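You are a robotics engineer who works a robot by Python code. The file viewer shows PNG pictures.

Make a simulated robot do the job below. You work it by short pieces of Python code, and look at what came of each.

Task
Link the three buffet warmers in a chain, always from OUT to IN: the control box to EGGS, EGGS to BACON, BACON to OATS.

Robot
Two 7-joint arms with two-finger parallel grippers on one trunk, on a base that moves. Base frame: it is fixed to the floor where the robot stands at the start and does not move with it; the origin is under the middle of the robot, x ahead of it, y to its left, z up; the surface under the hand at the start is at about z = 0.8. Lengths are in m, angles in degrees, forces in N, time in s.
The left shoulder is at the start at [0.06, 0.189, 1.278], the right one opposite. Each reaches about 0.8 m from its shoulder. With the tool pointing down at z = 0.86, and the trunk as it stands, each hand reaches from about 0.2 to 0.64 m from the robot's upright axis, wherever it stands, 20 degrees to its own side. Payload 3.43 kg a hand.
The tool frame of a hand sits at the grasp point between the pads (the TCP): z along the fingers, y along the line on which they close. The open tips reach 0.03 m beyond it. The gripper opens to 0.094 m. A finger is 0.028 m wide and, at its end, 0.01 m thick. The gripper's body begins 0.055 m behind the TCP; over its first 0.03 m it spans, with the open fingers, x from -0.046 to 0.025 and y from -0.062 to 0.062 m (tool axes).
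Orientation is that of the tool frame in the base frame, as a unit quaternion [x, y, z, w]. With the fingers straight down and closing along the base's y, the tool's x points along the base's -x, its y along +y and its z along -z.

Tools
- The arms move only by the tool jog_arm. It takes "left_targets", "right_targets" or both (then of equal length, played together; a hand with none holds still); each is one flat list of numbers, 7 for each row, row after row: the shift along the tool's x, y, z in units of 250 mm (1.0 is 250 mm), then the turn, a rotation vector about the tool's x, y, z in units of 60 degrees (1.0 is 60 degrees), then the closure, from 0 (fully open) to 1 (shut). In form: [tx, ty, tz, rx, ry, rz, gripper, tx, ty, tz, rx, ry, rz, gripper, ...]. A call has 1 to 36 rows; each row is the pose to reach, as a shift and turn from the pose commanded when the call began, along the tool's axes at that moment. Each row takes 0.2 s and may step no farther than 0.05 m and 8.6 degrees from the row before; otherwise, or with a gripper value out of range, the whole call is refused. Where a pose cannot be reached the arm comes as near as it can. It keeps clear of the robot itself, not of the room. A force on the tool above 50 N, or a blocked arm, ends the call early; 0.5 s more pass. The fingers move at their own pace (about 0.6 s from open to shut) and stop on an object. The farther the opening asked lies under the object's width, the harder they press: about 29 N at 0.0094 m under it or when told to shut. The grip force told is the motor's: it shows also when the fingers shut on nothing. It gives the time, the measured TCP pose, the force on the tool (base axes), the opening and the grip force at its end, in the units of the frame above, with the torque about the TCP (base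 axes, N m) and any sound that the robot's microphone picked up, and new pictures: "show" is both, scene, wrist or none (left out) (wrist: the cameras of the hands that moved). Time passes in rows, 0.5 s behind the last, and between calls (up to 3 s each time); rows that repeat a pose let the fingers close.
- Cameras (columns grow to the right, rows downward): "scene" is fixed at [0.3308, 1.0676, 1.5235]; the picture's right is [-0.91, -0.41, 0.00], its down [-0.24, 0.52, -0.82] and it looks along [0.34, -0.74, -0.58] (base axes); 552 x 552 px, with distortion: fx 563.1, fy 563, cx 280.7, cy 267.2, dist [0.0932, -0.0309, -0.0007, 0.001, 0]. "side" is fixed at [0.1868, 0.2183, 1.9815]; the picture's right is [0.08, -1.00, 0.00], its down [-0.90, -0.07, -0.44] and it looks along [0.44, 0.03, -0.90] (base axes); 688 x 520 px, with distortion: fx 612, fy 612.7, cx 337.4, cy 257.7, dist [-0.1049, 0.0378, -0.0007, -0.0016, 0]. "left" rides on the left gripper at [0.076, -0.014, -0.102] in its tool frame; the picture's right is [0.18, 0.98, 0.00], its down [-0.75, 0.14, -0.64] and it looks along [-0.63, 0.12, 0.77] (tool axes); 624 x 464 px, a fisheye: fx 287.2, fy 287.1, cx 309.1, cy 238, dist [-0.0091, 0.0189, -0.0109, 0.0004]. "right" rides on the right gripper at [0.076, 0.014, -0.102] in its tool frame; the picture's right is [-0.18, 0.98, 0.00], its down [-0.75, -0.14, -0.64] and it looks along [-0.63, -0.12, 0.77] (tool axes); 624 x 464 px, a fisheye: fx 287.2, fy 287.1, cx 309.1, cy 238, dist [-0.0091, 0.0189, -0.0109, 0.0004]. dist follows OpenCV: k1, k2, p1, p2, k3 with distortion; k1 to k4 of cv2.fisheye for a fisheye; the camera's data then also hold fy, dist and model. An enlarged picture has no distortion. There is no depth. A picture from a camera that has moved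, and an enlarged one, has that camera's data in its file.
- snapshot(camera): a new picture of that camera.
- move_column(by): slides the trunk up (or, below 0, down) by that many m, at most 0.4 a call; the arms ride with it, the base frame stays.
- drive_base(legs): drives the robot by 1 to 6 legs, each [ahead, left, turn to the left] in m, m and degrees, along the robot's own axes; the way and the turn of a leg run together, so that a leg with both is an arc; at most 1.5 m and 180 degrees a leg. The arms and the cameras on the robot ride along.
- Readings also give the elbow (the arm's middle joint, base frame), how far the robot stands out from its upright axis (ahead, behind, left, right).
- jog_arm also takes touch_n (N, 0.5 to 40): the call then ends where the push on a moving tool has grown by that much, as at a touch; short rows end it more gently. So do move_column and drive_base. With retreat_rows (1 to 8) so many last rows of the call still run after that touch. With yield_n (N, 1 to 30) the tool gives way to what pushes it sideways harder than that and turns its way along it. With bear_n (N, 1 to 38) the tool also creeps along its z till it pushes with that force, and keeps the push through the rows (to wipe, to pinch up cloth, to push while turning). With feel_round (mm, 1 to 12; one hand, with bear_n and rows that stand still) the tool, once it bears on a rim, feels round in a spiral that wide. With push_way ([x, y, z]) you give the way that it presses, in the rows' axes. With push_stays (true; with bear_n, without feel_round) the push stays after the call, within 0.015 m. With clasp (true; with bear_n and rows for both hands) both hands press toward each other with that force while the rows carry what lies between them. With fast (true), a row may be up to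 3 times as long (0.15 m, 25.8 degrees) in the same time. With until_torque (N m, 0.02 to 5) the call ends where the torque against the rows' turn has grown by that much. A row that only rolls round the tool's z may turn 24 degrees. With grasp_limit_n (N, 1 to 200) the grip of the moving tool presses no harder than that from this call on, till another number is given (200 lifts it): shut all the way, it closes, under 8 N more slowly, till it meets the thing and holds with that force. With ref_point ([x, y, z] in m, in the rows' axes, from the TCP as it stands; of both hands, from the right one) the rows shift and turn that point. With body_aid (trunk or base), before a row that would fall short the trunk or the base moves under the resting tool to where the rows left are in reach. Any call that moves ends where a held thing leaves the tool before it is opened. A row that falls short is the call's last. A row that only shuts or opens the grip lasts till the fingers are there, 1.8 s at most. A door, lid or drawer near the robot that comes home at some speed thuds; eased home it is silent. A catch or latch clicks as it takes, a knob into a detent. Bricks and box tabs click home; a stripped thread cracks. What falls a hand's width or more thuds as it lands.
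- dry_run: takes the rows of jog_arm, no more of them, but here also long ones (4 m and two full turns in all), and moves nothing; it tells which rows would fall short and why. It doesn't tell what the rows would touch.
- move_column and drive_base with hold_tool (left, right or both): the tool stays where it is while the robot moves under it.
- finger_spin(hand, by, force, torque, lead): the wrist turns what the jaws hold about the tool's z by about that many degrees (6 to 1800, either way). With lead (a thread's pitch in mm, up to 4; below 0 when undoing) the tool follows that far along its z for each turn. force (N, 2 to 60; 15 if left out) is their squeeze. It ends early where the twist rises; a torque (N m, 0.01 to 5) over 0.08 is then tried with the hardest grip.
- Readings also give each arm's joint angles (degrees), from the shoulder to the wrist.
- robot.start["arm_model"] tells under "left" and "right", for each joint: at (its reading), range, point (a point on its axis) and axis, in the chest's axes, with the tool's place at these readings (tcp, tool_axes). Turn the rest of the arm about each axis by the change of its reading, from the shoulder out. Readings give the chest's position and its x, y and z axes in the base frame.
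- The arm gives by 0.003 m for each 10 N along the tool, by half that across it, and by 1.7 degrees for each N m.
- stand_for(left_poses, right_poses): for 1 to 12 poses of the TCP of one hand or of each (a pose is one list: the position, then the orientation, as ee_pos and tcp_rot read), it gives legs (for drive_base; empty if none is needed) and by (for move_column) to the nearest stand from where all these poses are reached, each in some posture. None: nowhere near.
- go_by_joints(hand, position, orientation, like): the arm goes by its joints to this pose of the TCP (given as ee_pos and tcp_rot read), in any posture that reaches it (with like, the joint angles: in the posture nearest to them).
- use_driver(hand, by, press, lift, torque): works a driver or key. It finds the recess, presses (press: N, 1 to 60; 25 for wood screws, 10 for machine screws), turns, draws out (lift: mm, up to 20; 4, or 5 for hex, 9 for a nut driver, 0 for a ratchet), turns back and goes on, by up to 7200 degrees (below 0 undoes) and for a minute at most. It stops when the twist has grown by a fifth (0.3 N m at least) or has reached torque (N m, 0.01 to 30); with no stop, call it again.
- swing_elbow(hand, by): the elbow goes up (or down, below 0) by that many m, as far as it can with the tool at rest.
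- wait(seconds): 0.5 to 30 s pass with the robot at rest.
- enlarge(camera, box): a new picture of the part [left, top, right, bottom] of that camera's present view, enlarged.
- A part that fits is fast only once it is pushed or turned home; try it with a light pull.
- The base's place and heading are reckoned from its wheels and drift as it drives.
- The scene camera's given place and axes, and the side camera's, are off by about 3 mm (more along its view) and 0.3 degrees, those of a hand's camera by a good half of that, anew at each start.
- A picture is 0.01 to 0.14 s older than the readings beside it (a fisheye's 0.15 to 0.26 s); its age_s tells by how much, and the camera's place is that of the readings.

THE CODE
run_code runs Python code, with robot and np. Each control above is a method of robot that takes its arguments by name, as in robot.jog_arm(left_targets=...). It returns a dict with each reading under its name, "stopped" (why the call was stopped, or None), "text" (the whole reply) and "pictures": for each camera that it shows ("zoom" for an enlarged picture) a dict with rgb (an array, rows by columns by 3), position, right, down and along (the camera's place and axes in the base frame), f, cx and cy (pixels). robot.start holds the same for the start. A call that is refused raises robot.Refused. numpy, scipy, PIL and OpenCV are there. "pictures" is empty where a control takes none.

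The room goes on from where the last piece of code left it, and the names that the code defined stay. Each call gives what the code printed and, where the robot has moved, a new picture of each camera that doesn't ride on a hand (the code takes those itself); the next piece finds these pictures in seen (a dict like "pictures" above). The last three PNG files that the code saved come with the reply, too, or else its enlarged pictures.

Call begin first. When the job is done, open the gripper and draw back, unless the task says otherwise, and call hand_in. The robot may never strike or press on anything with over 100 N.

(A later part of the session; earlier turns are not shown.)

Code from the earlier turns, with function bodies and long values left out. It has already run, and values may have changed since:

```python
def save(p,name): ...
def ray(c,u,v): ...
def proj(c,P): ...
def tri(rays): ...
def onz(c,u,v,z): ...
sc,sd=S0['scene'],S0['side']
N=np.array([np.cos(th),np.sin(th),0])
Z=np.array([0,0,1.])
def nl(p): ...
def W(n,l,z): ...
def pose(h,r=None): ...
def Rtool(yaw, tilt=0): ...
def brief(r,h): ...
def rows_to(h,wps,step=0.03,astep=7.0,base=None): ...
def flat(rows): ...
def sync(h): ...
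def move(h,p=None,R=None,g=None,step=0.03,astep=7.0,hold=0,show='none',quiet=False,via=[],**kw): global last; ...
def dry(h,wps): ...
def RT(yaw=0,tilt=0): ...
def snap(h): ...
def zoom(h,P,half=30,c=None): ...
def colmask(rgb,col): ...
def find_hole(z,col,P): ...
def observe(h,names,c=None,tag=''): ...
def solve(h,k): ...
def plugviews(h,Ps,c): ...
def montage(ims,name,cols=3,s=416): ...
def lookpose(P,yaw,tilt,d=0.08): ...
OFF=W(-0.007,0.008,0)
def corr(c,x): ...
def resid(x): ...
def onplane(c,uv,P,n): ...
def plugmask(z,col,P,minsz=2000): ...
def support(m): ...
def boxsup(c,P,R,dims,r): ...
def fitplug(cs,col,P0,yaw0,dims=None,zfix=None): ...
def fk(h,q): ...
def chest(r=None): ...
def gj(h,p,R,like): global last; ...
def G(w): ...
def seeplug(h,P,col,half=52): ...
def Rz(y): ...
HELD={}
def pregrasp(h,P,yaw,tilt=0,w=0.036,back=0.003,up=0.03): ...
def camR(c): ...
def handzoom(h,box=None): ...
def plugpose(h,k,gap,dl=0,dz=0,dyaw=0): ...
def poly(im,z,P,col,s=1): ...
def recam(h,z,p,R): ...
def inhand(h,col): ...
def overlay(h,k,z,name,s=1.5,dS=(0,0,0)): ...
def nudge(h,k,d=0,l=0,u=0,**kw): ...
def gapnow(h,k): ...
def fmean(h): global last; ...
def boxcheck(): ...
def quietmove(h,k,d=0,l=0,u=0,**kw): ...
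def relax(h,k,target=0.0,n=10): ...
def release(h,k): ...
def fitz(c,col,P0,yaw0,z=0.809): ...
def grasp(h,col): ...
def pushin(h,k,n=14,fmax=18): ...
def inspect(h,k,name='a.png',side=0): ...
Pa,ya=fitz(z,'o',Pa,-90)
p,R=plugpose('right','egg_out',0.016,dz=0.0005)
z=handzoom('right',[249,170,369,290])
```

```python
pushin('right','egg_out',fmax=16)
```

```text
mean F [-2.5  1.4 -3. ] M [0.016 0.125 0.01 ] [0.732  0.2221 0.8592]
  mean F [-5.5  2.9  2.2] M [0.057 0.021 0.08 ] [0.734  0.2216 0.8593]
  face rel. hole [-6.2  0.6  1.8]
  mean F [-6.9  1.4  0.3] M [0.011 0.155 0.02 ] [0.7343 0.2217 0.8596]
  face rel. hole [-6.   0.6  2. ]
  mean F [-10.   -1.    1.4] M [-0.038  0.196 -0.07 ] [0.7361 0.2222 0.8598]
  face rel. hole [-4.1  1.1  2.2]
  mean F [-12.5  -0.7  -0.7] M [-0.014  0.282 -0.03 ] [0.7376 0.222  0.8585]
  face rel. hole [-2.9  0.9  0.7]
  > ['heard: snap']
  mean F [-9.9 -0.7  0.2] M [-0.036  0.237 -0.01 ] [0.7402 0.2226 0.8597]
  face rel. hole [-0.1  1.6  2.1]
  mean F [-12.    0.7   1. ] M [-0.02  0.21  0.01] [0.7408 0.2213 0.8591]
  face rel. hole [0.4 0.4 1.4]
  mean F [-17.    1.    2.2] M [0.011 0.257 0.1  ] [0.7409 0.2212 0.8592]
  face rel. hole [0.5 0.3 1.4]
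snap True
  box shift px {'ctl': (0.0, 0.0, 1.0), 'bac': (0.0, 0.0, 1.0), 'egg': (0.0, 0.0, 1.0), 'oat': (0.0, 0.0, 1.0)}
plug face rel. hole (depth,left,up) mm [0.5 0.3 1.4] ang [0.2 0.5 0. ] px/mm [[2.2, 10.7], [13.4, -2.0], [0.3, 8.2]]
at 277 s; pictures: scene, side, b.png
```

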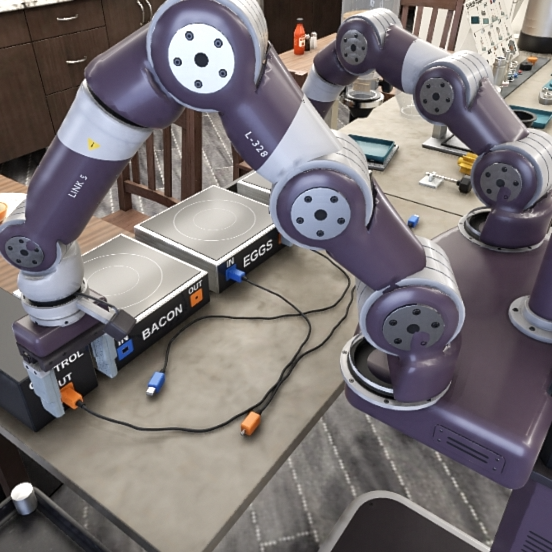

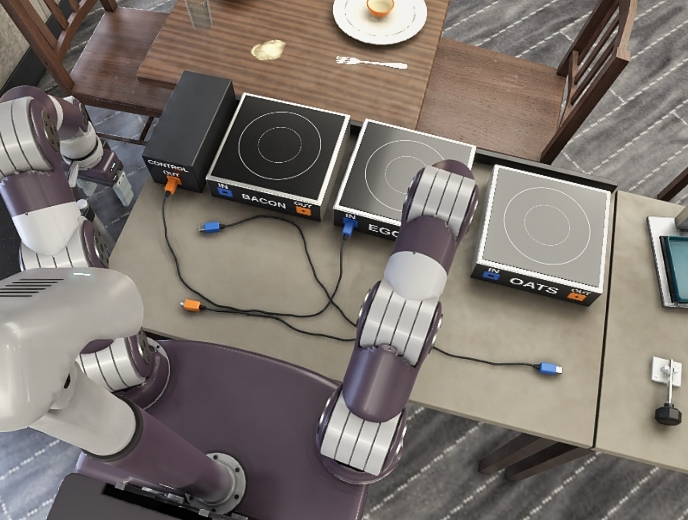

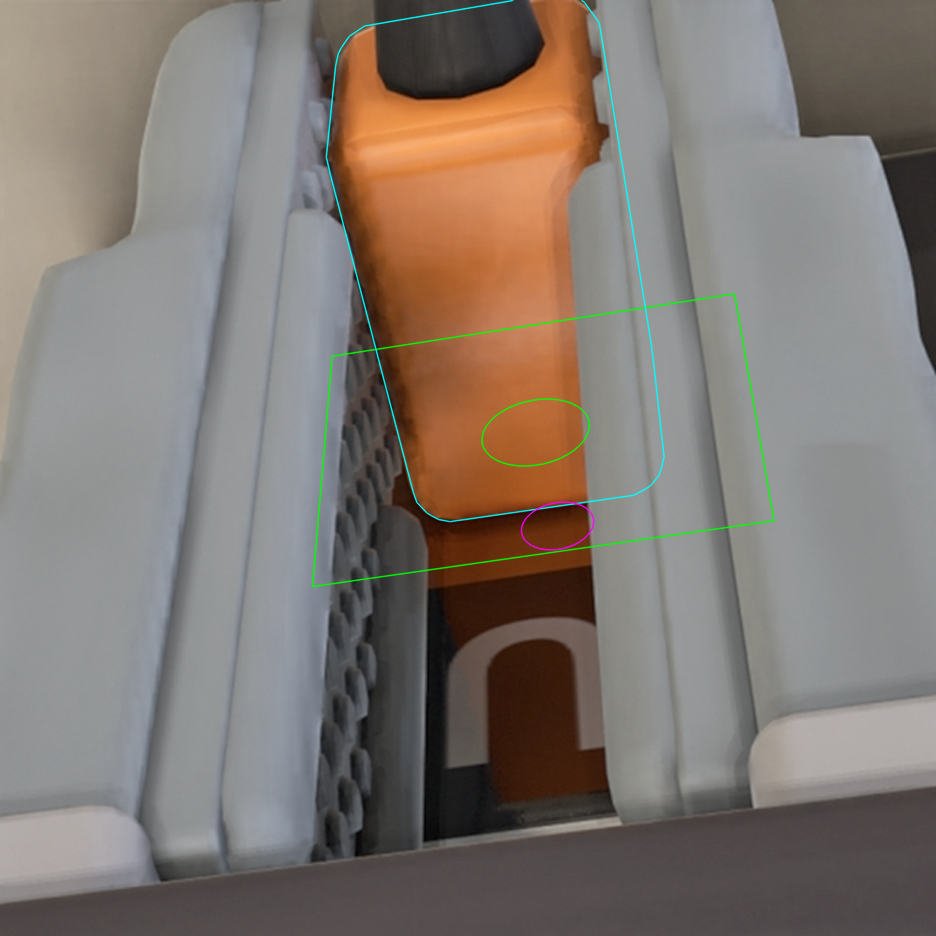

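```python
relax('right','egg_out',0);gapnow('right','egg_out')
relax('right','egg_out',3.0,4);gapnow('right','egg_out')
release('right','egg_out')
inspect('right','egg_out')
move('right',W(0.62,0.0,0.98),RT(-30),quiet=True)
P=onz(sd,212,226,0.812)+OFF;print(nl(P))
move('left',P+Z*0.11-N*0.02,RT(100),g=G(0.06),hold=2)
z=seeplug('left',P,'b',60);save(z,'b.png')
P,y=fitz(z,'b',P,110)
```

```text
mean F [-17.    0.7   2.4] M [0.021 0.259 0.08 ] [0.7409 0.2212 0.8592]
  mean F [-11.6   0.2  -1.5] M [0.031 0.261 0.09 ] [0.7409 0.2212 0.8591]
  mean F [-3.9  1.3 -2.6] M [0.005 0.235 0.1  ] [0.7407 0.2212 0.859 ]
  mean F [-0.   0.9 -3.7] M [0.02  0.157 0.08 ] [0.7406 0.2213 0.8589]
  face rel. hole [0.4 0.3 1.4]
  mean F [ 0.4  0.7 -3.9] M [0.052 0.153 0.08 ] [0.7406 0.2213 0.8589]
  mean F [ 3.3 -0.  -1.2] M [-0.002  0.01   0.03 ] [0.7405 0.2214 0.8588]
  face rel. hole [0.4 0.3 1.4]
  mean F [ 2.2 -1.5 -0.7] M [-0.031  0.004 -0.01 ] [0.7405 0.2214 0.8588]
  > right joints allow a turn about the tool's z of: [170.0, -170.0]
  > right joints allow a turn about the tool's z of: [170.0, -170.0]
  > right joints allow a turn about the tool's z of: [170.0, -170.0]
  > right joints allow a turn about the tool's z of: [170.0, -160.0]
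  > right joints allow a turn about the tool's z of: [180.0, -160.0]
[0.6868 0.6941 0.812 ]
left nlz [0.6677 0.6928 0.92  ] yaw 100.0 z [-0.001  0.003 -1.   ] F [0.2 0.  0.1] M [-0.01  0.01 -0.02] w 0.0598 g 0.0 stopped None
  > left joints allow a turn about the tool's z of: [260.0, -80.0]
plug [0.7017 0.7073 0.809 ] yaw 188.8 scale 0.988 res 0.20
at 295 s; pictures: scene, side, a.png, b.png
```

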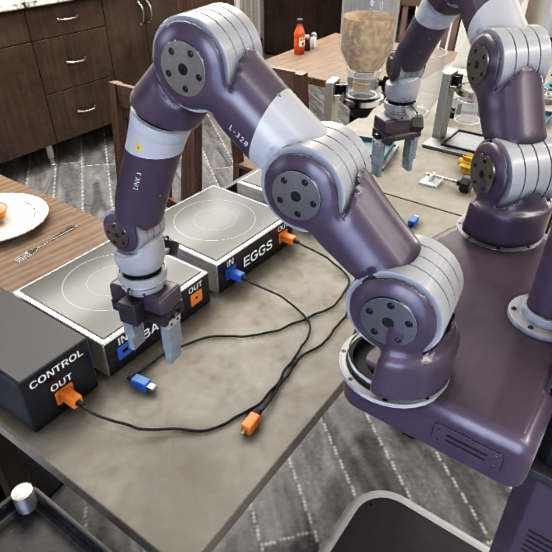

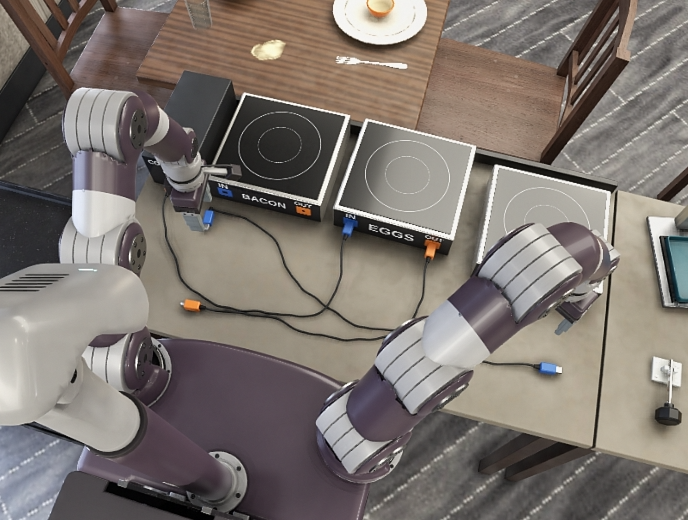

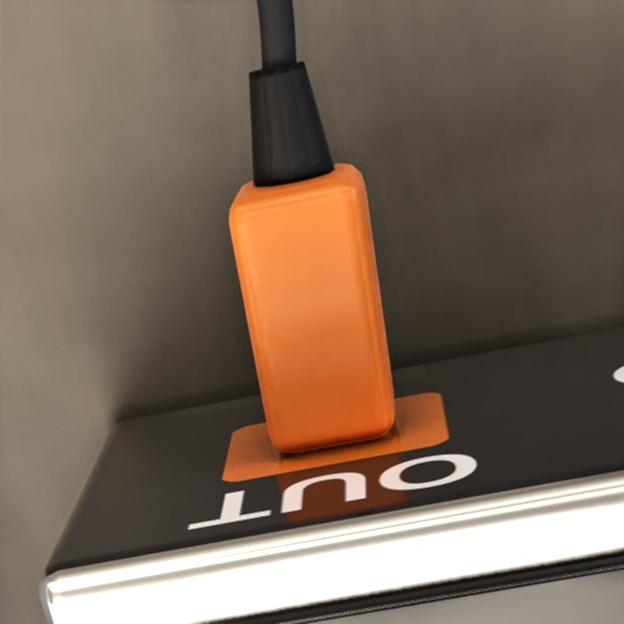

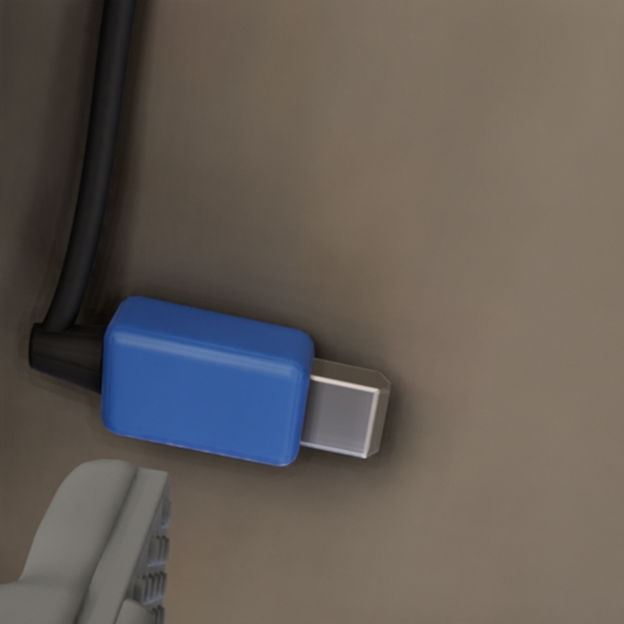

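```python
last=robot.wait(seconds=2)
z=seeplug('left',P,'b',60)
P,y=fitz(z,'b',P,y)
dry('left',[(P+Z*0.11,RT(172)),(P+Z*0.023,RT(172))])
move('left',P+Z*0.11,RT(172),g=G(0.045),hold=2,astep=6)
print(last['left_joint angles'])
z=seeplug('left',P,'b',60);save(z,'b.png')
P,y=fitz(z,'b',P,y)
save(snap('left'),'a.png')
```

```text
plug [0.702 0.707 0.809] yaw 188.9 scale 0.987 res 0.23
every row is in reach
left nlz [0.7042 0.704  0.9171] yaw 172.0 z [ 0.004  0.008 -1.   ] F [-0.8  1.2  0. ] M [-0.01  0.02  0.  ] w 0.0447 g 0.1 stopped None
  > left joints allow a turn about the tool's z of: [330.0, -10.0]
[8.6, 47.7, -5.0, 108.2, -0.6, 28.8, 162.9]
plug [0.703 0.708 0.809] yaw 188.2 scale 0.978 res 0.80
at 300 s; pictures: scene, side, b.png, a.png
```

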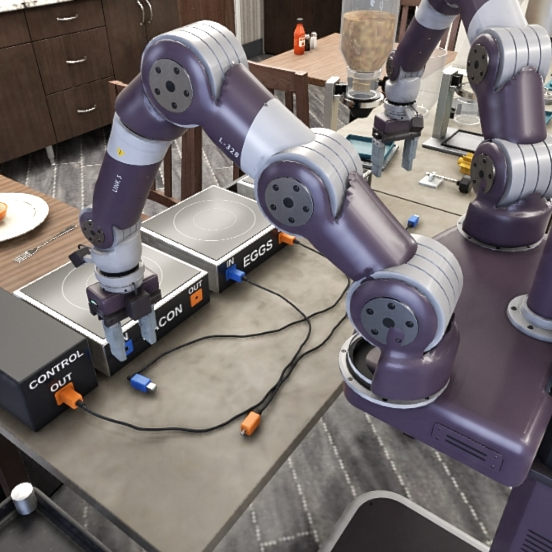

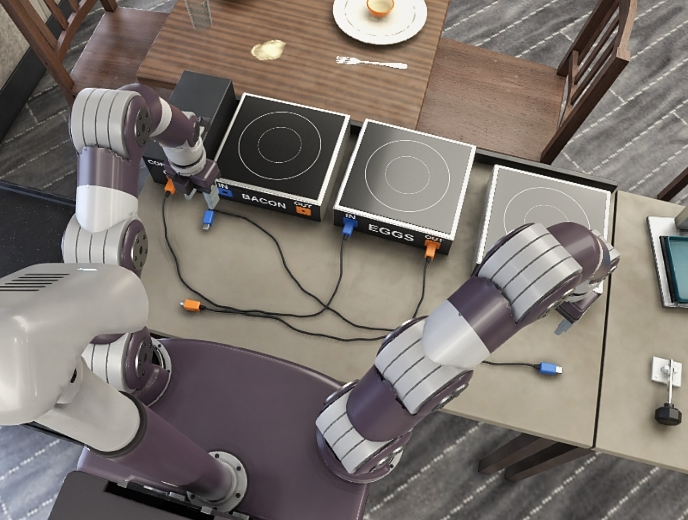

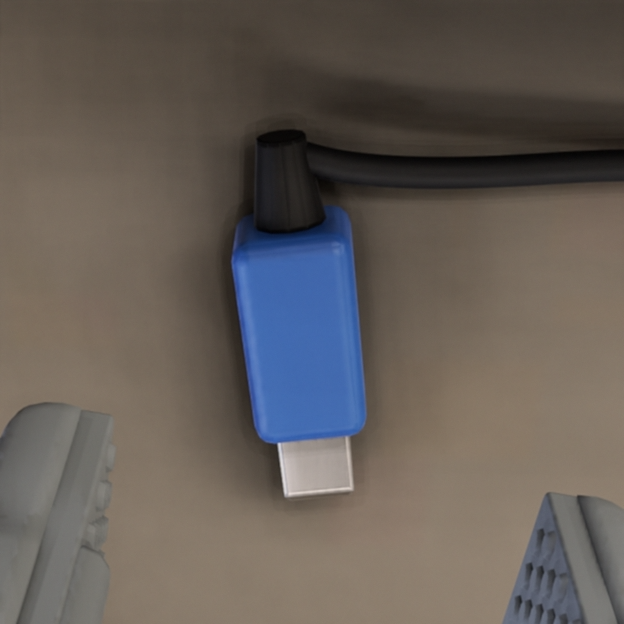

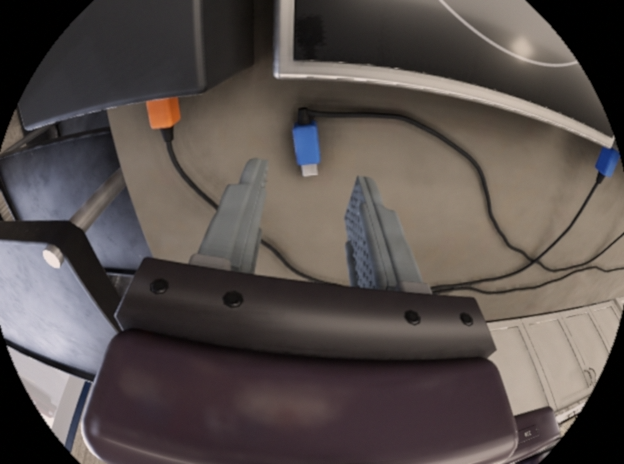

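```python
pregrasp('left',(P+W(0.702,0.707,0.809))/2,178,0,w=0.038)
print(last['left_joint angles'])
ok=grasp('left','b')
```

```text
left nlz [0.7066 0.7061 0.8595] yaw 178.1 z [ 0.002  0.006 -1.   ] F [-0.3  0.6 -0.3] M [ 0.   -0.02  0.01] w 0.0378 g 0.0 stopped None
  > left joints allow a turn about the tool's z of: [340.0, 0.0]
[8.7, 55.1, -2.2, 104.0, -0.8, 22.7, 169.3]
left nlz [0.7062 0.7061 0.8296] yaw 178.1 z [ 0.004  0.006 -1.   ] F [0.3 0.6 0. ] M [-0.03 -0.03 -0.02] w 0.0378 g 0.1 stopped None
  > left joints allow a turn about the tool's z of: [340.0, 0.0]
plug [0.7013 0.7057 0.809 ] yaw 184.5 scale 0.944 res 4.53
left nlz [0.706  0.7063 0.8301] yaw 178.1 z [ 0.002  0.006 -1.   ] F [-0.2  1.2  0.7] M [ 0.01 -0.01 -0.02] w 0.0169 g 28.8 stopped None
  > left joints allow a turn about the tool's z of: [340.0, 0.0]
rot in hand [ 0.35  0.07 -0.14]
left nlz [0.7089 0.7085 0.8594] yaw 178.1 z [ 0.002  0.006 -1.   ] F [ 0.8 -1.4 -0.1] M [-0.    0.01 -0.01] w 0.0169 g 28.6 stopped None
  > left joints allow a turn about the tool's z of: [340.0, 0.0]
in hand [-0.0046  0.0013  0.0215] shift px 32 22 0.8 -> [-0.006   0.0041  0.0215]
at 306 s; pictures: scene, side, a.png
```

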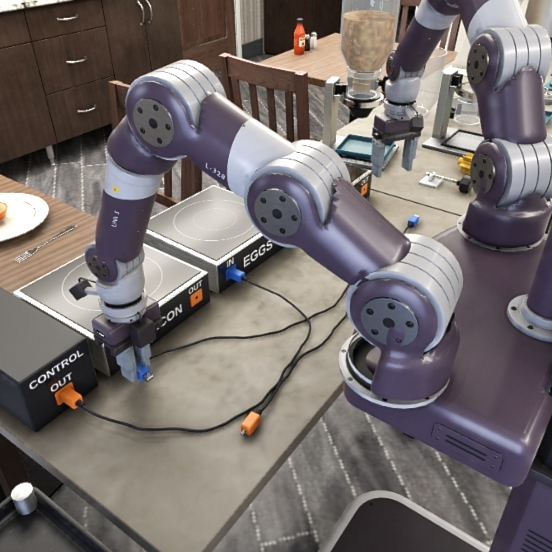

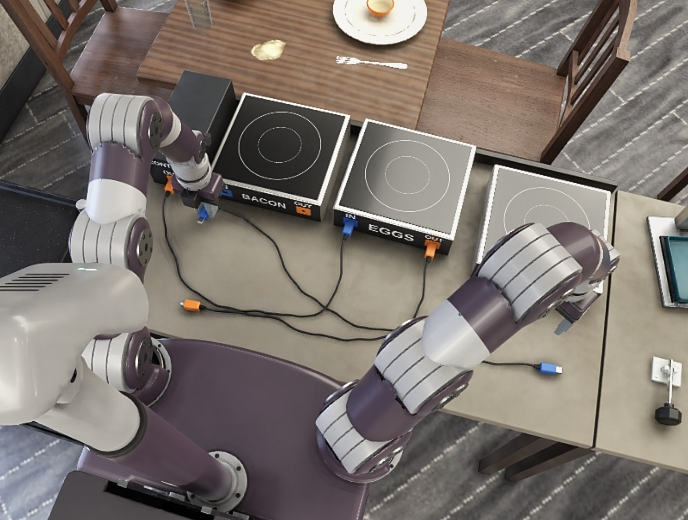

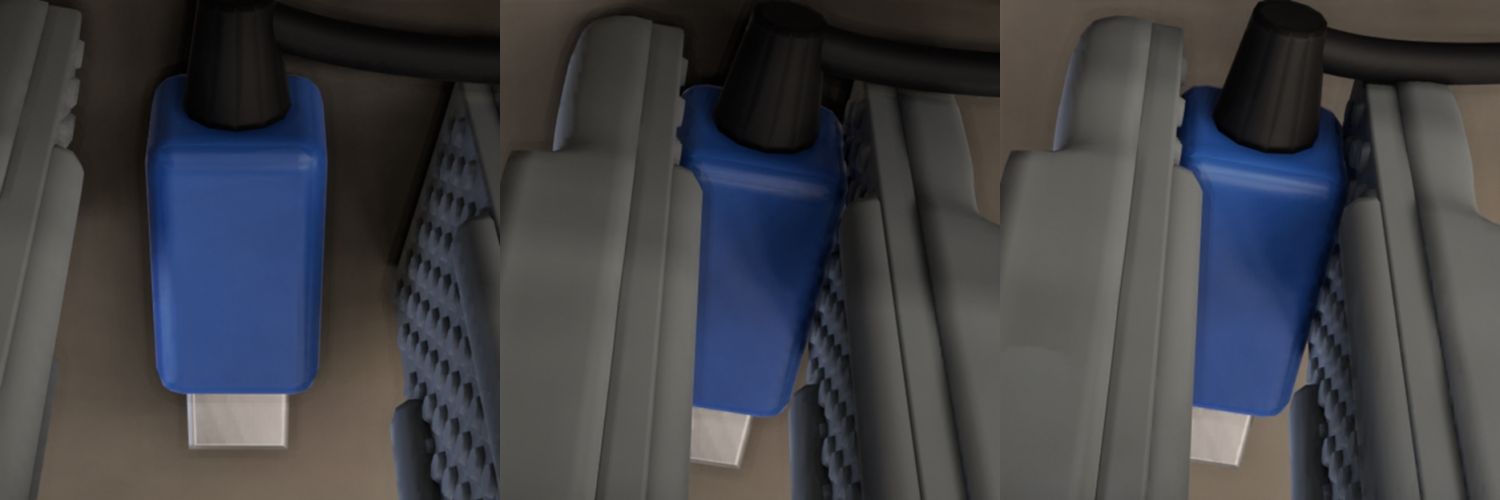

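```python
H=HELD['left'];H['Pt']=np.array([-0.0058,0.0008,0.0218])
move('left',W(0.66,0.715,0.875),RT(140),step=0.008,astep=3.5)
move('left',W(0.60,0.72,0.875),RT(80),step=0.008,astep=3.5)
save(snap('left'),'c.png')
move('left',W(0.65,0.70,0.87),RT(20),step=0.008,astep=3.5)
p,R=plugpose('left','bac_in',0.040)
move('left',p,R,step=0.008,astep=3.5,hold=2)
save(snap('left'),'a.png')
z=handzoom('left',[249,170,369,290]);overlay('left','bac_in',z,'b.png')
```

```text
left nlz [0.6634 0.7136 0.8733] yaw 140.1 z [ 0.001  0.006 -1.   ] F [-0.3 -0.6 -0.1] M [-0.01  0.04 -0.01] w 0.0169 g 29.1 stopped None
  > left joints allow a turn about the tool's z of: [300.0, -40.0]
left nlz [0.6028 0.7195 0.873 ] yaw 80.0 z [ 0.003  0.006 -1.   ] F [-0.3  0.6 -0.6] M [-0.01  0.03 -0.02] w 0.0169 g 28.5 stopped None
  > left joints allow a turn about the tool's z of: [240.0, -110.0]
left nlz [0.6523 0.6997 0.8685] yaw 20.3 z [ 0.003  0.003 -1.   ] F [ 0.2 -0.4  1.4] M [ 0.03 -0.01  0.02] w 0.0169 g 29.1 stopped None
  > left joints allow a turn about the tool's z of: [180.0, -160.0]
left nlz [0.701  0.6859 0.8554] yaw 1.1 z [ 0.004 -0.004 -1.   ] F [-0.4 -0.1  0.4] M [-0.03  0.01  0.  ] w 0.0169 g 28.9 stopped None
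  > left joints allow a turn about the tool's z of: [160.0, -180.0]
plug face rel. hole (depth,left,up) mm [-39.9   0.    0.1] ang [-0.2 -0.3  0.2] px/mm [[-1.7, 7.7], [11.7, 1.5], [-0.6, 9.0]]
at 318 s; pictures: scene, side, c.png, a.png, b.png
```

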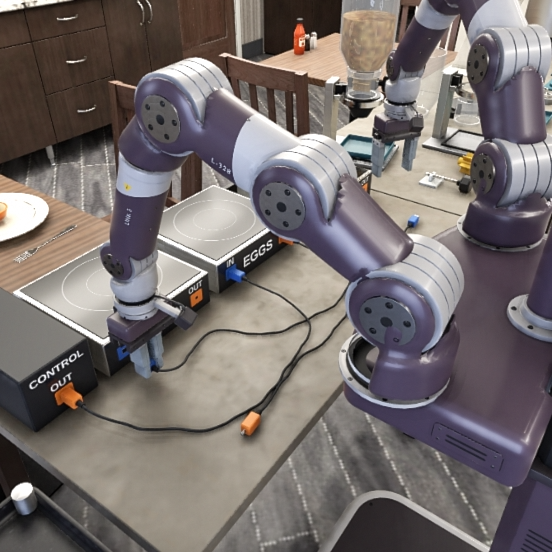

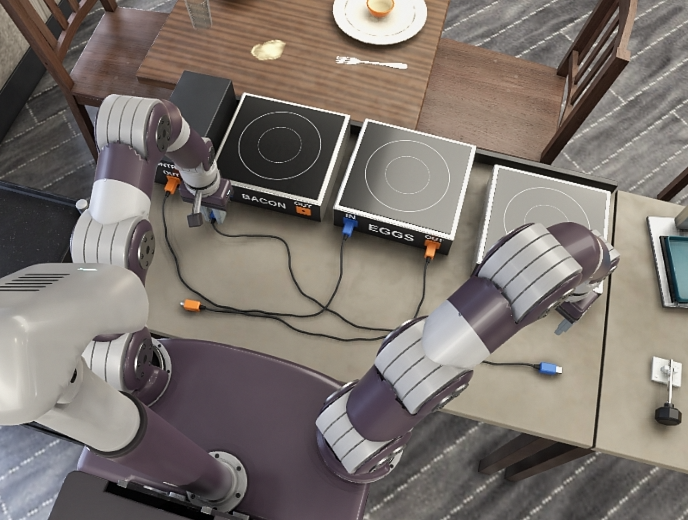

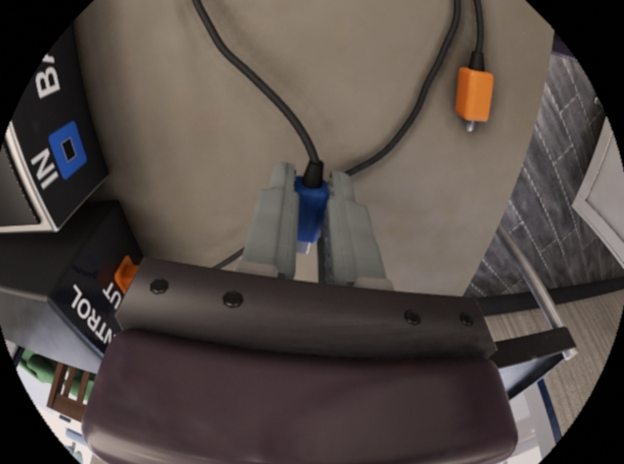

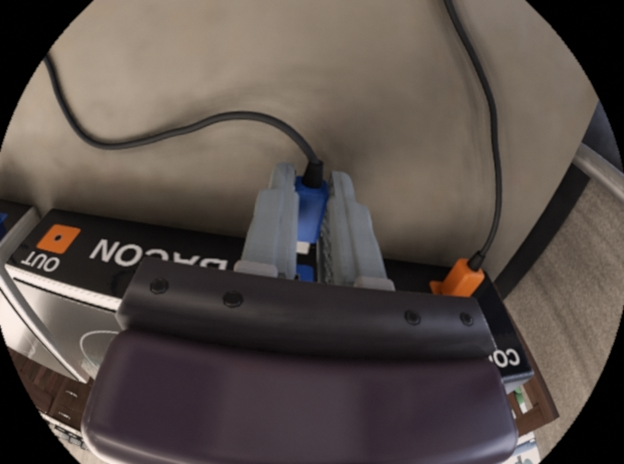

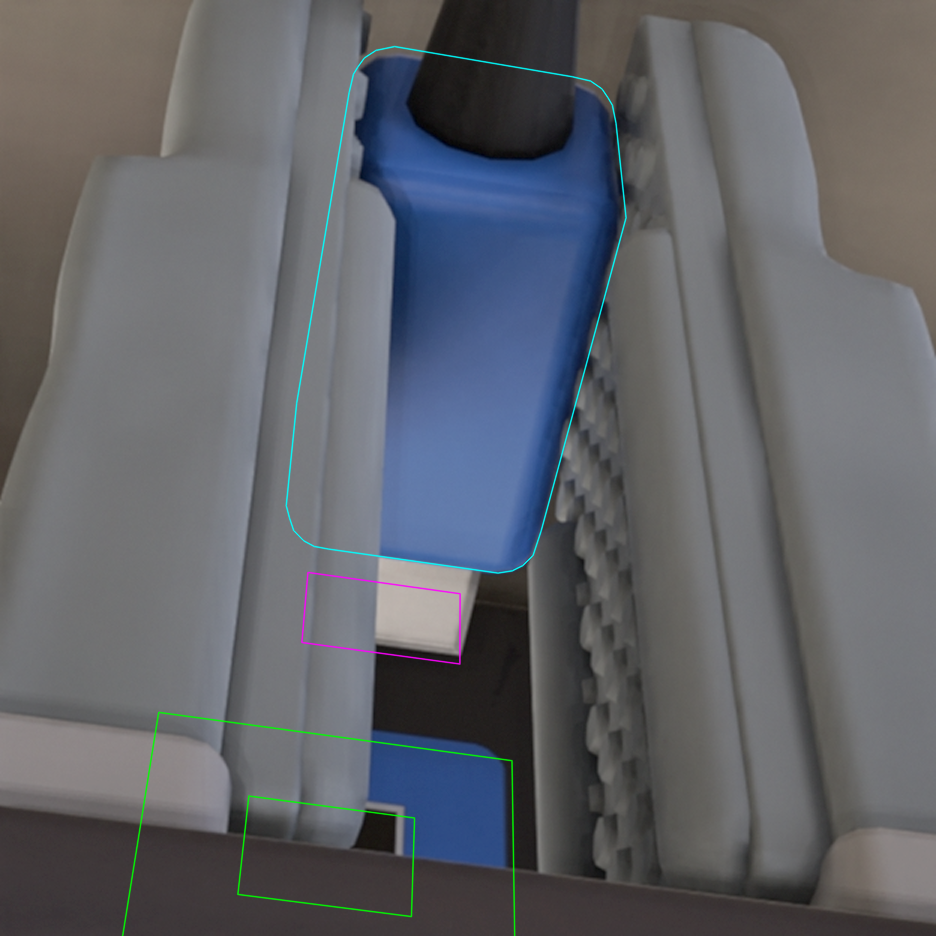

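```python
p,R=plugpose('left','bac_in',0.018,dl=-0.0008,dz=-0.0003)
move('left',p,R,step=0.004,hold=3,touch_n=4)
gapnow('left','bac_in')
z=handzoom('left',[249,170,369,290]);overlay('left','bac_in',z,'b.png')
```

```text
left nlz [0.7215 0.6853 0.8541] yaw 1.1 z [ 0.004 -0.004 -1.   ] F [ 0.6 -0.6  0.2] M [ 0.04 -0.02 -0.02] w 0.0169 g 29.4 stopped None
  > left joints allow a turn about the tool's z of: [160.0, -170.0]
  face rel. hole [-16.5  -0.6  -2.4]
plug face rel. hole (depth,left,up) mm [-17.9  -0.8  -0.2] ang [-0.2 -0.3  0.2] px/mm [[-2.1, 9.0], [12.6, 1.8], [-0.5, 8.9]]
at 320 s; pictures: scene, side, b.png
```

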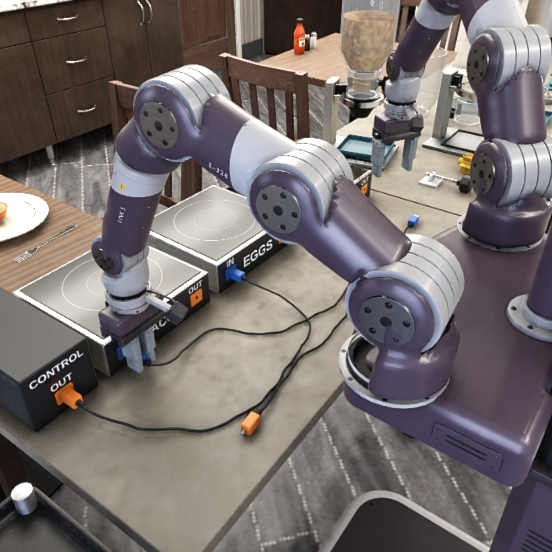

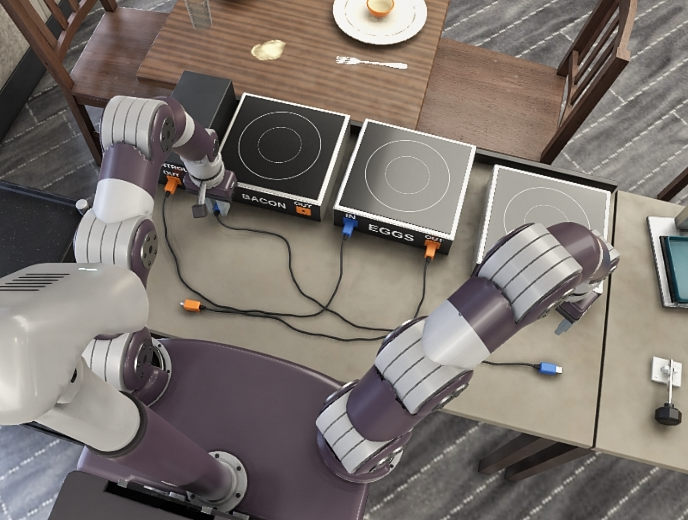

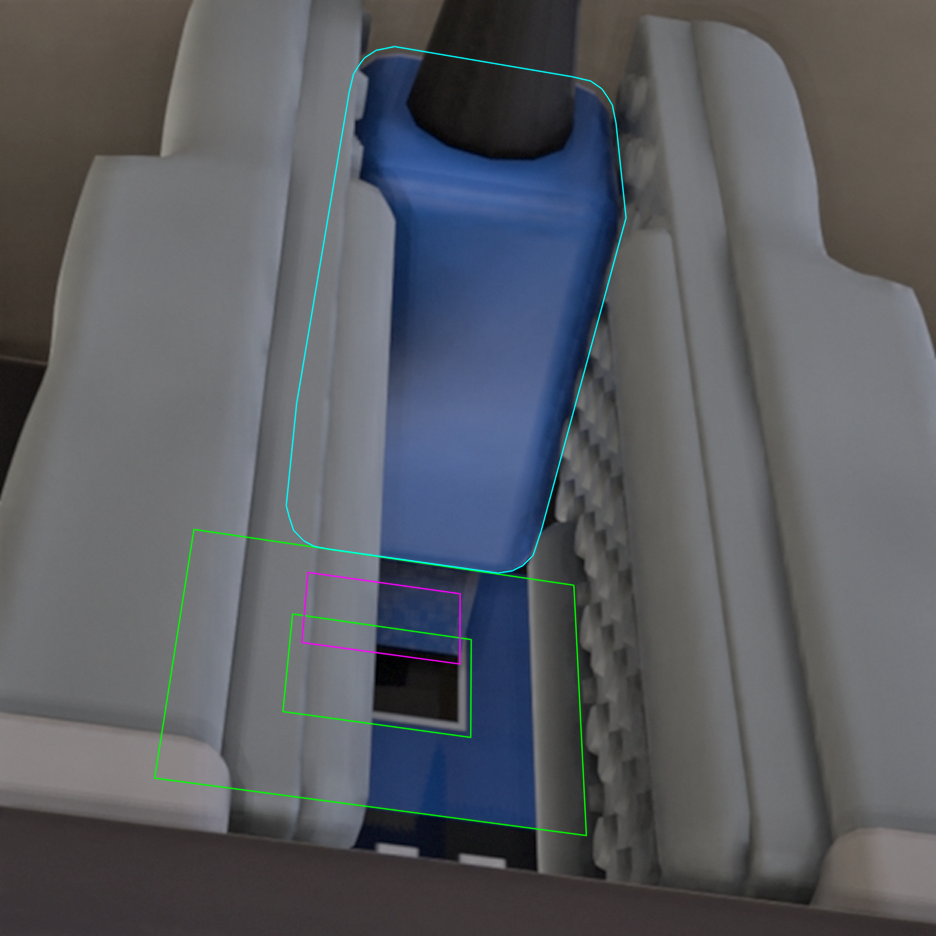

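```python
nudge('left','bac_in',0.001,0.0002,0.0003,hold=1,quiet=True)
r=nudge('left','bac_in',0.009,step=0.0007,touch_n=5)
fmean('left');gapnow('left','bac_in')
z=handzoom('left',[249,170,369,290]);overlay('left','bac_in',z,'b.png')
```

```text
> left joints allow a turn about the tool's z of: [160.0, -170.0]
left nlz [0.7256 0.6857 0.8559] yaw 1.1 z [ 0.006 -0.003 -1.   ] F [-0.5 -0.6  2.2] M [-0.05 -0.07 -0.01] w 0.0169 g 29.4 stopped stopped in row 7 (left hand): the force on the tool changed by as much as was asked; the commanded pose now lies on the row's line, as far along as the tool got
  > left joints allow a turn about the tool's z of: [160.0, -170.0] | stopped in row 7 (left hand): the force on the tool changed by as much as was asked; the commanded pose now lies on the row's line, as far along as the tool got
  mean F [-0.2 -0.   1.8] M [-0.012 -0.043  0.   ] [0.7256 0.6857 0.8559]
  face rel. hole [-12.3  -0.2  -0.6]
plug face rel. hole (depth,left,up) mm [-12.3  -0.2  -0.6] ang [-0.2 -0.4  0.2] px/mm [[-2.1, 9.4], [12.9, 1.8], [-0.5, 8.9]]
at 324 s; pictures: scene, side, b.png
```

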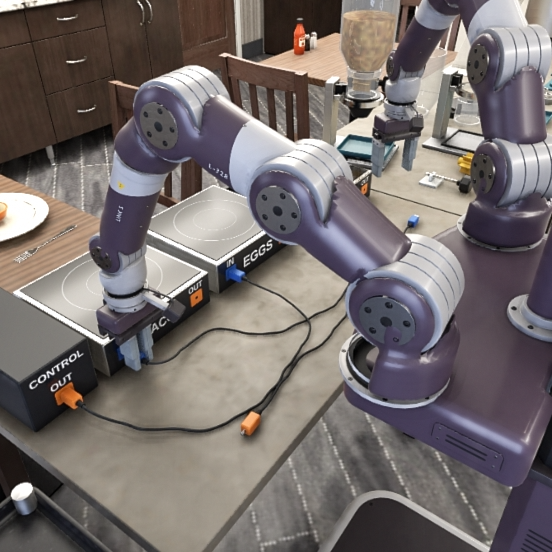

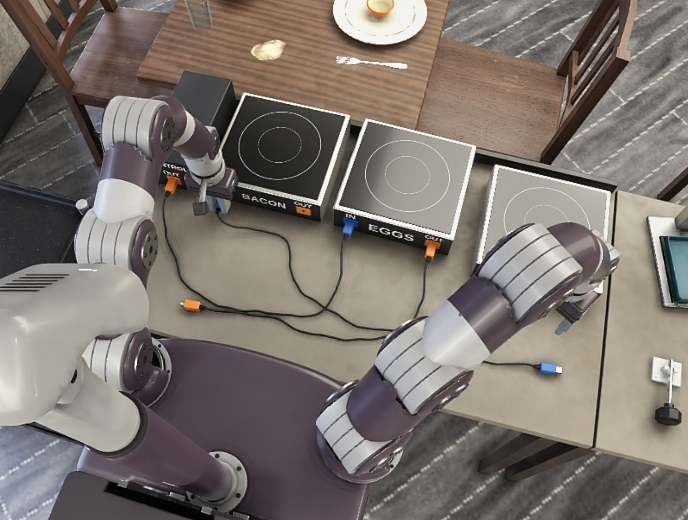

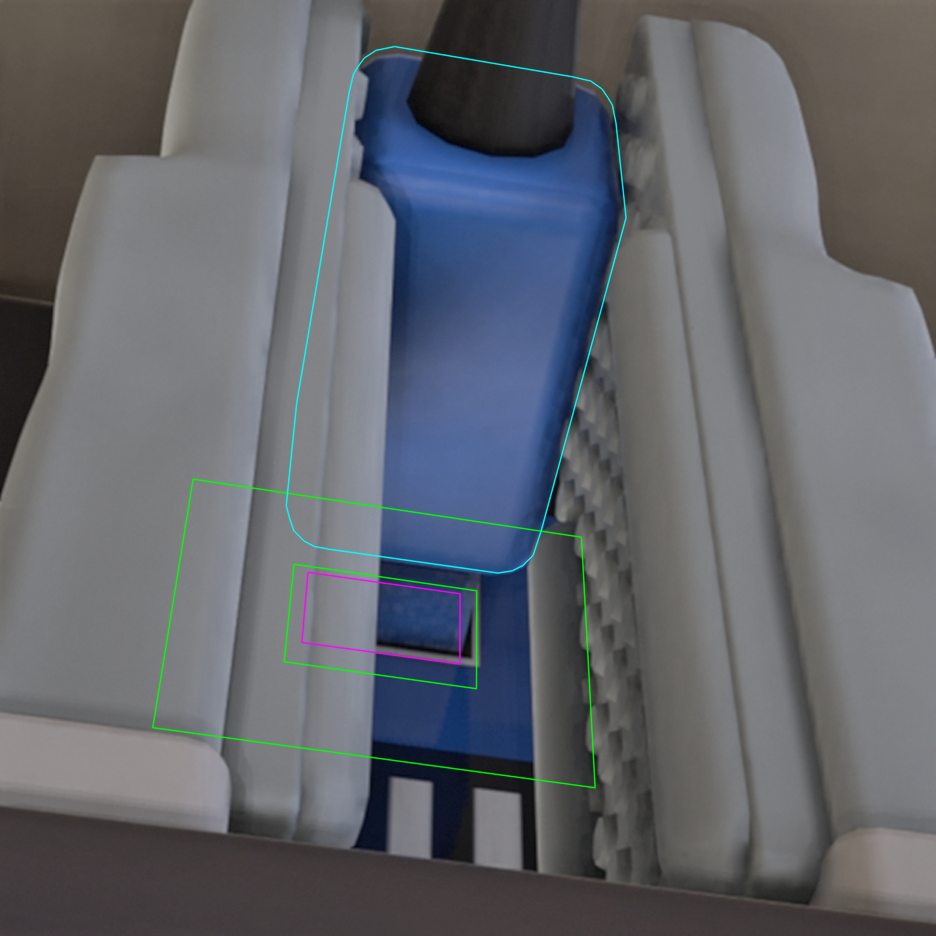

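```python
pushin('left','bac_in',fmax=16)
```

```text
mean F [-0.5 -0.3  1.6] M [ 0.023 -0.067 -0.06 ] [0.7256 0.6857 0.8558]
  mean F [-2.9  0.5  2.8] M [ 0.008 -0.039  0.05 ] [0.7276 0.6852 0.8572]
  face rel. hole [-10.3  -0.7   0.7]
  mean F [-4.8 -1.   0.9] M [ 0.     0.051 -0.02 ] [0.728  0.685  0.8556]
  face rel. hole [-10.1  -1.   -1.1]
  mean F [-3.8  0.1  0.5] M [-0.002  0.061  0.   ] [0.7313 0.6856 0.8567]
  face rel. hole [-6.8 -0.4  0. ]
  mean F [-6.6  0.7  1. ] M [0.034 0.088 0.07 ] [0.7316 0.6864 0.8561]
  face rel. hole [-6.5  0.5 -0.6]
  mean F [-8.7  1.5 -0.4] M [0.058 0.174 0.03 ] [0.7325 0.6857 0.8548]
  face rel. hole [-5.7 -0.3 -2. ]
  mean F [-10.9  -0.1   1.8] M [ 0.04   0.161 -0.01 ] [0.732  0.6854 0.8574]
  face rel. hole [-6.2 -0.6  0.6]
  mean F [-10.1   0.6   2.4] M [-0.011  0.161  0.03 ] [0.7352 0.6856 0.8567]
  face rel. hole [-3.  -0.5 -0.1]
  > ['heard: snap']
  mean F [-9.  -0.5 -1.8] M [0.007 0.276 0.04 ] [0.7379 0.6856 0.8574]
  face rel. hole [-0.5 -0.5  0.4]
  mean F [-12.6   0.9   1.5] M [0.062 0.257 0.01 ] [0.7381 0.6855 0.8574]
  face rel. hole [-0.4 -0.5  0.4]
  mean F [-18.7   2.3   4. ] M [0.092 0.364 0.01 ] [0.7383 0.6856 0.8576]
  face rel. hole [-0.2 -0.5  0.6]
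snap True
  box shift px {'ctl': (0.0, 0.0, 0.99), 'bac': (0.0, 0.0, 1.0), 'egg': (0.0, 0.0, 1.0), 'oat': (0.0, 0.0, 1.0)}
plug face rel. hole (depth,left,up) mm [0.3 0.1 0.6] ang [-0.1  1.   0.2] px/mm [[-2.3, 10.6], [13.5, 2.0], [-0.3, 8.4]]
at 341 s; pictures: scene, side, b.png
```

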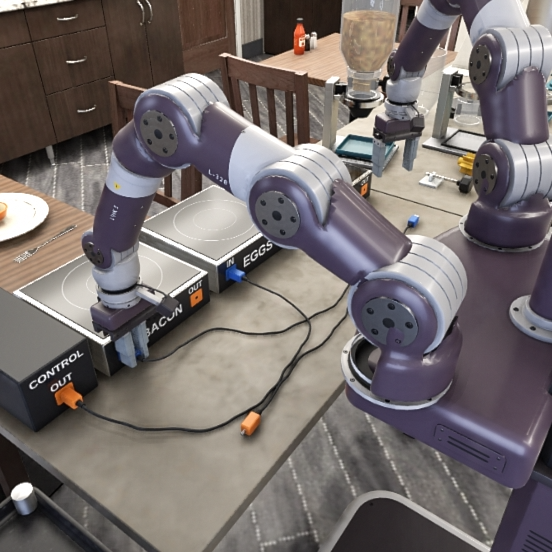

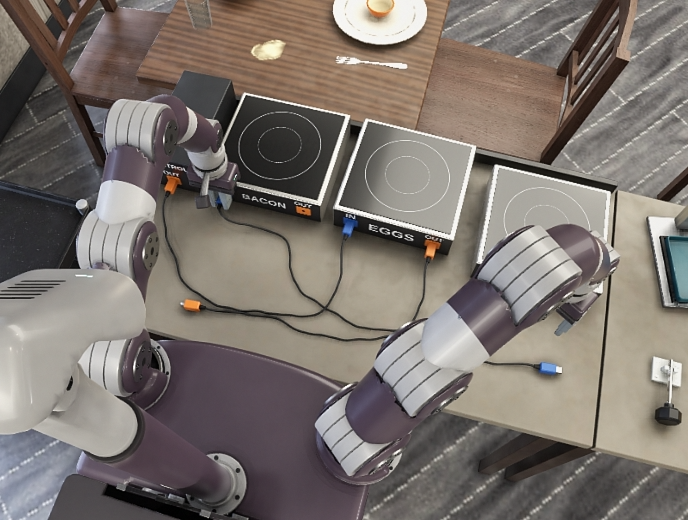

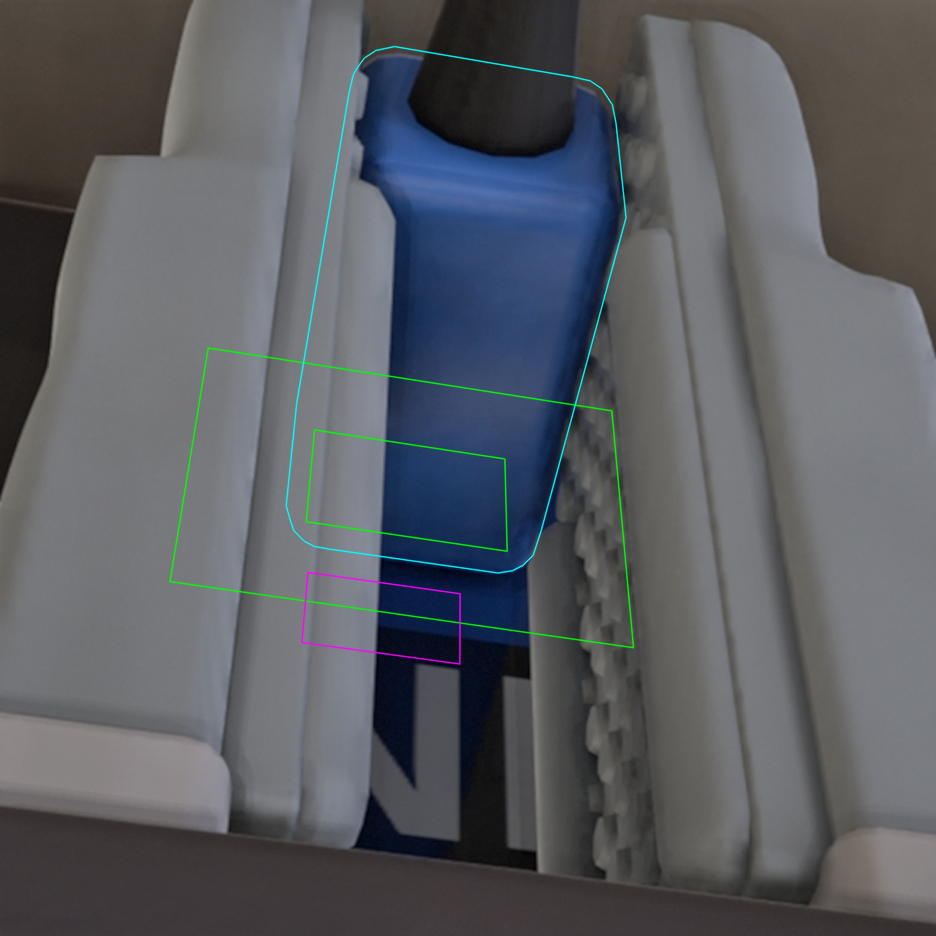

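```python
relax('left','bac_in',0);gapnow('left','bac_in')
relax('left','bac_in',3.0,4);gapnow('left','bac_in')
release('left','bac_in')
inspect('left','bac_in')
P=W(0.50,0.667,0.809)
move('left',P+Z*0.11,RT(90),g=G(0.05),hold=2)
print(last['left_joint angles'])
z=seeplug('left',P,'o',70);save(z,'b.png')
P,y=fitz(z,'o',P,90)
save(snap('left'),'c.png')
```

```text
mean F [-19.    2.3   3.8] M [ 0.033  0.353 -0.02 ] [0.7383 0.6856 0.8576]
  mean F [-11.7  -1.4   0.9] M [-0.004  0.284 -0.05 ] [0.7383 0.6857 0.8576]
  mean F [-4.5  0.8 -3.5] M [ 0.007  0.276 -0.02 ] [0.7383 0.6856 0.8575]
  mean F [-2.8  0.2 -2.3] M [-0.007  0.243  0.03 ] [0.738  0.6856 0.8574]
  mean F [-1.4 -0.7 -1.3] M [-0.001  0.163 -0.08 ] [0.7379 0.6856 0.8572]
  mean F [-0.9 -0.9 -1. ] M [-0.021  0.159 -0.04 ] [0.7379 0.6856 0.8572]
  face rel. hole [-0.2 -0.5  0.5]
  mean F [-1.  -1.2 -1.2] M [-0.011  0.161 -0.04 ] [0.7378 0.6856 0.8572]
  mean F [ 4.5 -0.1 -2.4] M [-0.008  0.039 -0.02 ] [0.7377 0.6856 0.857 ]
  face rel. hole [-0.3 -0.5  0.4]
  mean F [ 2.4  0.6 -3.3] M [-0.013  0.069 -0.02 ] [0.7377 0.6856 0.8571]
  > left joints allow a turn about the tool's z of: [160.0, -170.0]
  > left joints allow a turn about the tool's z of: [160.0, -170.0]
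  > left joints allow a turn about the tool's z of: [160.0, -170.0]
  > left joints allow a turn about the tool's z of: [160.0, -170.0]
left nlz [0.5011 0.6667 0.9172] yaw 90.0 z [ 0.013  0.003 -1.   ] F [-0.2  0.8  0.5] M [-0.    0.02  0.01] w 0.0501 g 0.1 stopped None
  > left joints allow a turn about the tool's z of: [80.0, -250.0]
[7.9, 16.2, 20.1, 142.9, 2.0, 0.1, 79.2]
plug [0.5003 0.6645 0.809 ] yaw 95.8 scale 0.997 res 0.47
at 360 s; pictures: scene, side, a.png, b.png, c.png
```

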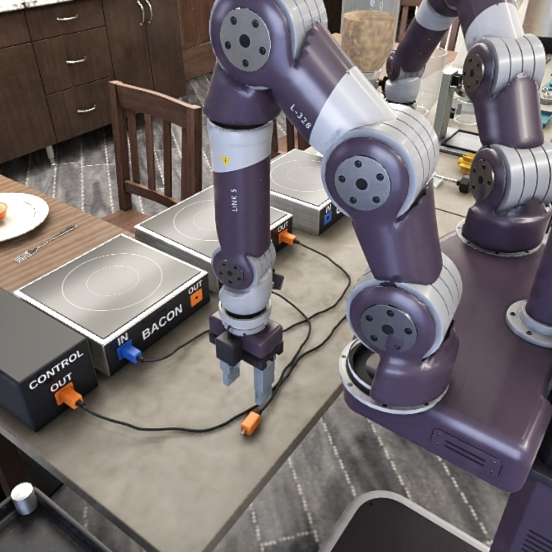

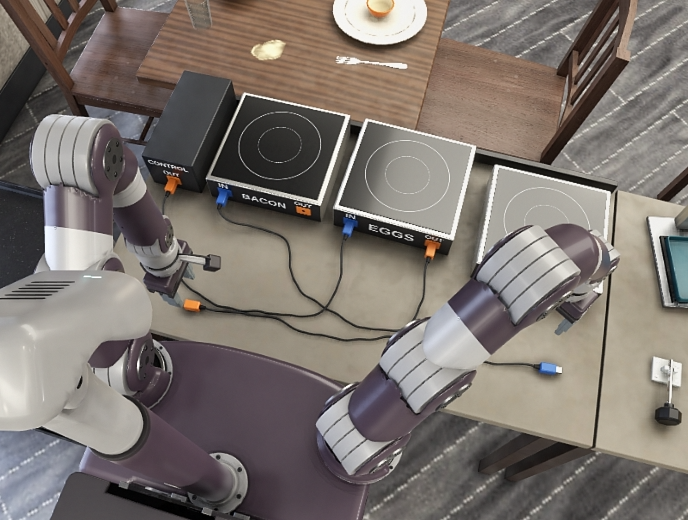

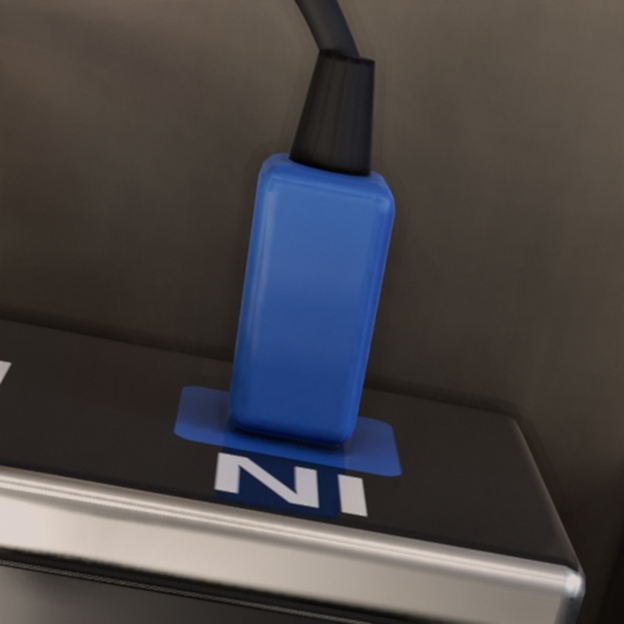

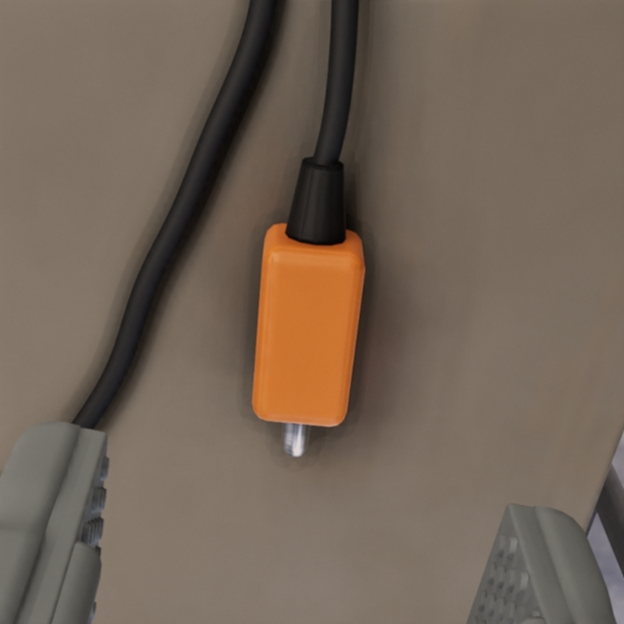

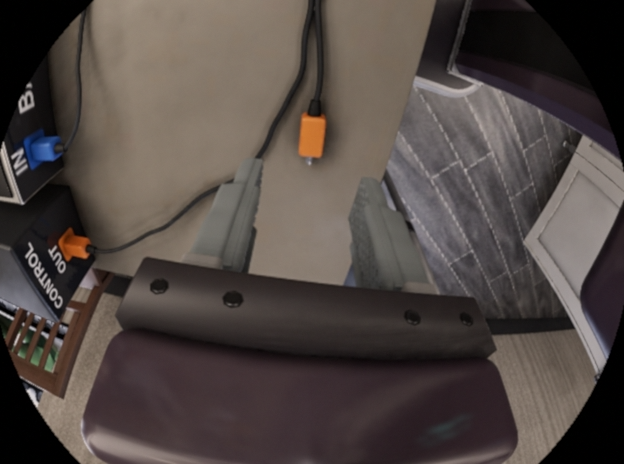

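```python
z=robot.enlarge(camera='side',box=[170,270,430,370])['pictures']['zoom'];save(z,'c.png')
pregrasp('left',P,y,0,w=0.026)
print(last['left_joint angles'])
z=seeplug('left',P,'o',70);save(z,'b.png')
P2,y2=fitz(z,'o',P,y)
p,R=pose('left');zz=recam('left',z,p,R);P3,_=fitz(zz,'o',P,y);print('in tool',R.inv().apply(P3-p))
c=snap('left');save(zoom('left',W(0.51,0.57,0.805),90,c),'a.png')
```

```text
left nlz [0.5014 0.6641 0.8606] yaw 95.6 z [ 0.018  0.004 -1.   ] F [-0.5 -0.4 -0.1] M [ 0.01 -0.01 -0.01] w 0.0258 g 0.1 stopped None
  > left joints allow a turn about the tool's z of: [90.0, -240.0]
[6.7, 22.5, 32.4, 133.9, 0.7, -9.8, 87.3]
plug [0.5014 0.6629 0.809 ] yaw 95.7 scale 0.991 res 0.33
plug [0.5011 0.6634 0.809 ] yaw 95.7 scale 0.993 res 0.33
in tool [0.0007 0.0013 0.0516]
at 361 s; pictures: scene, side, c.png, b.png, a.png
```

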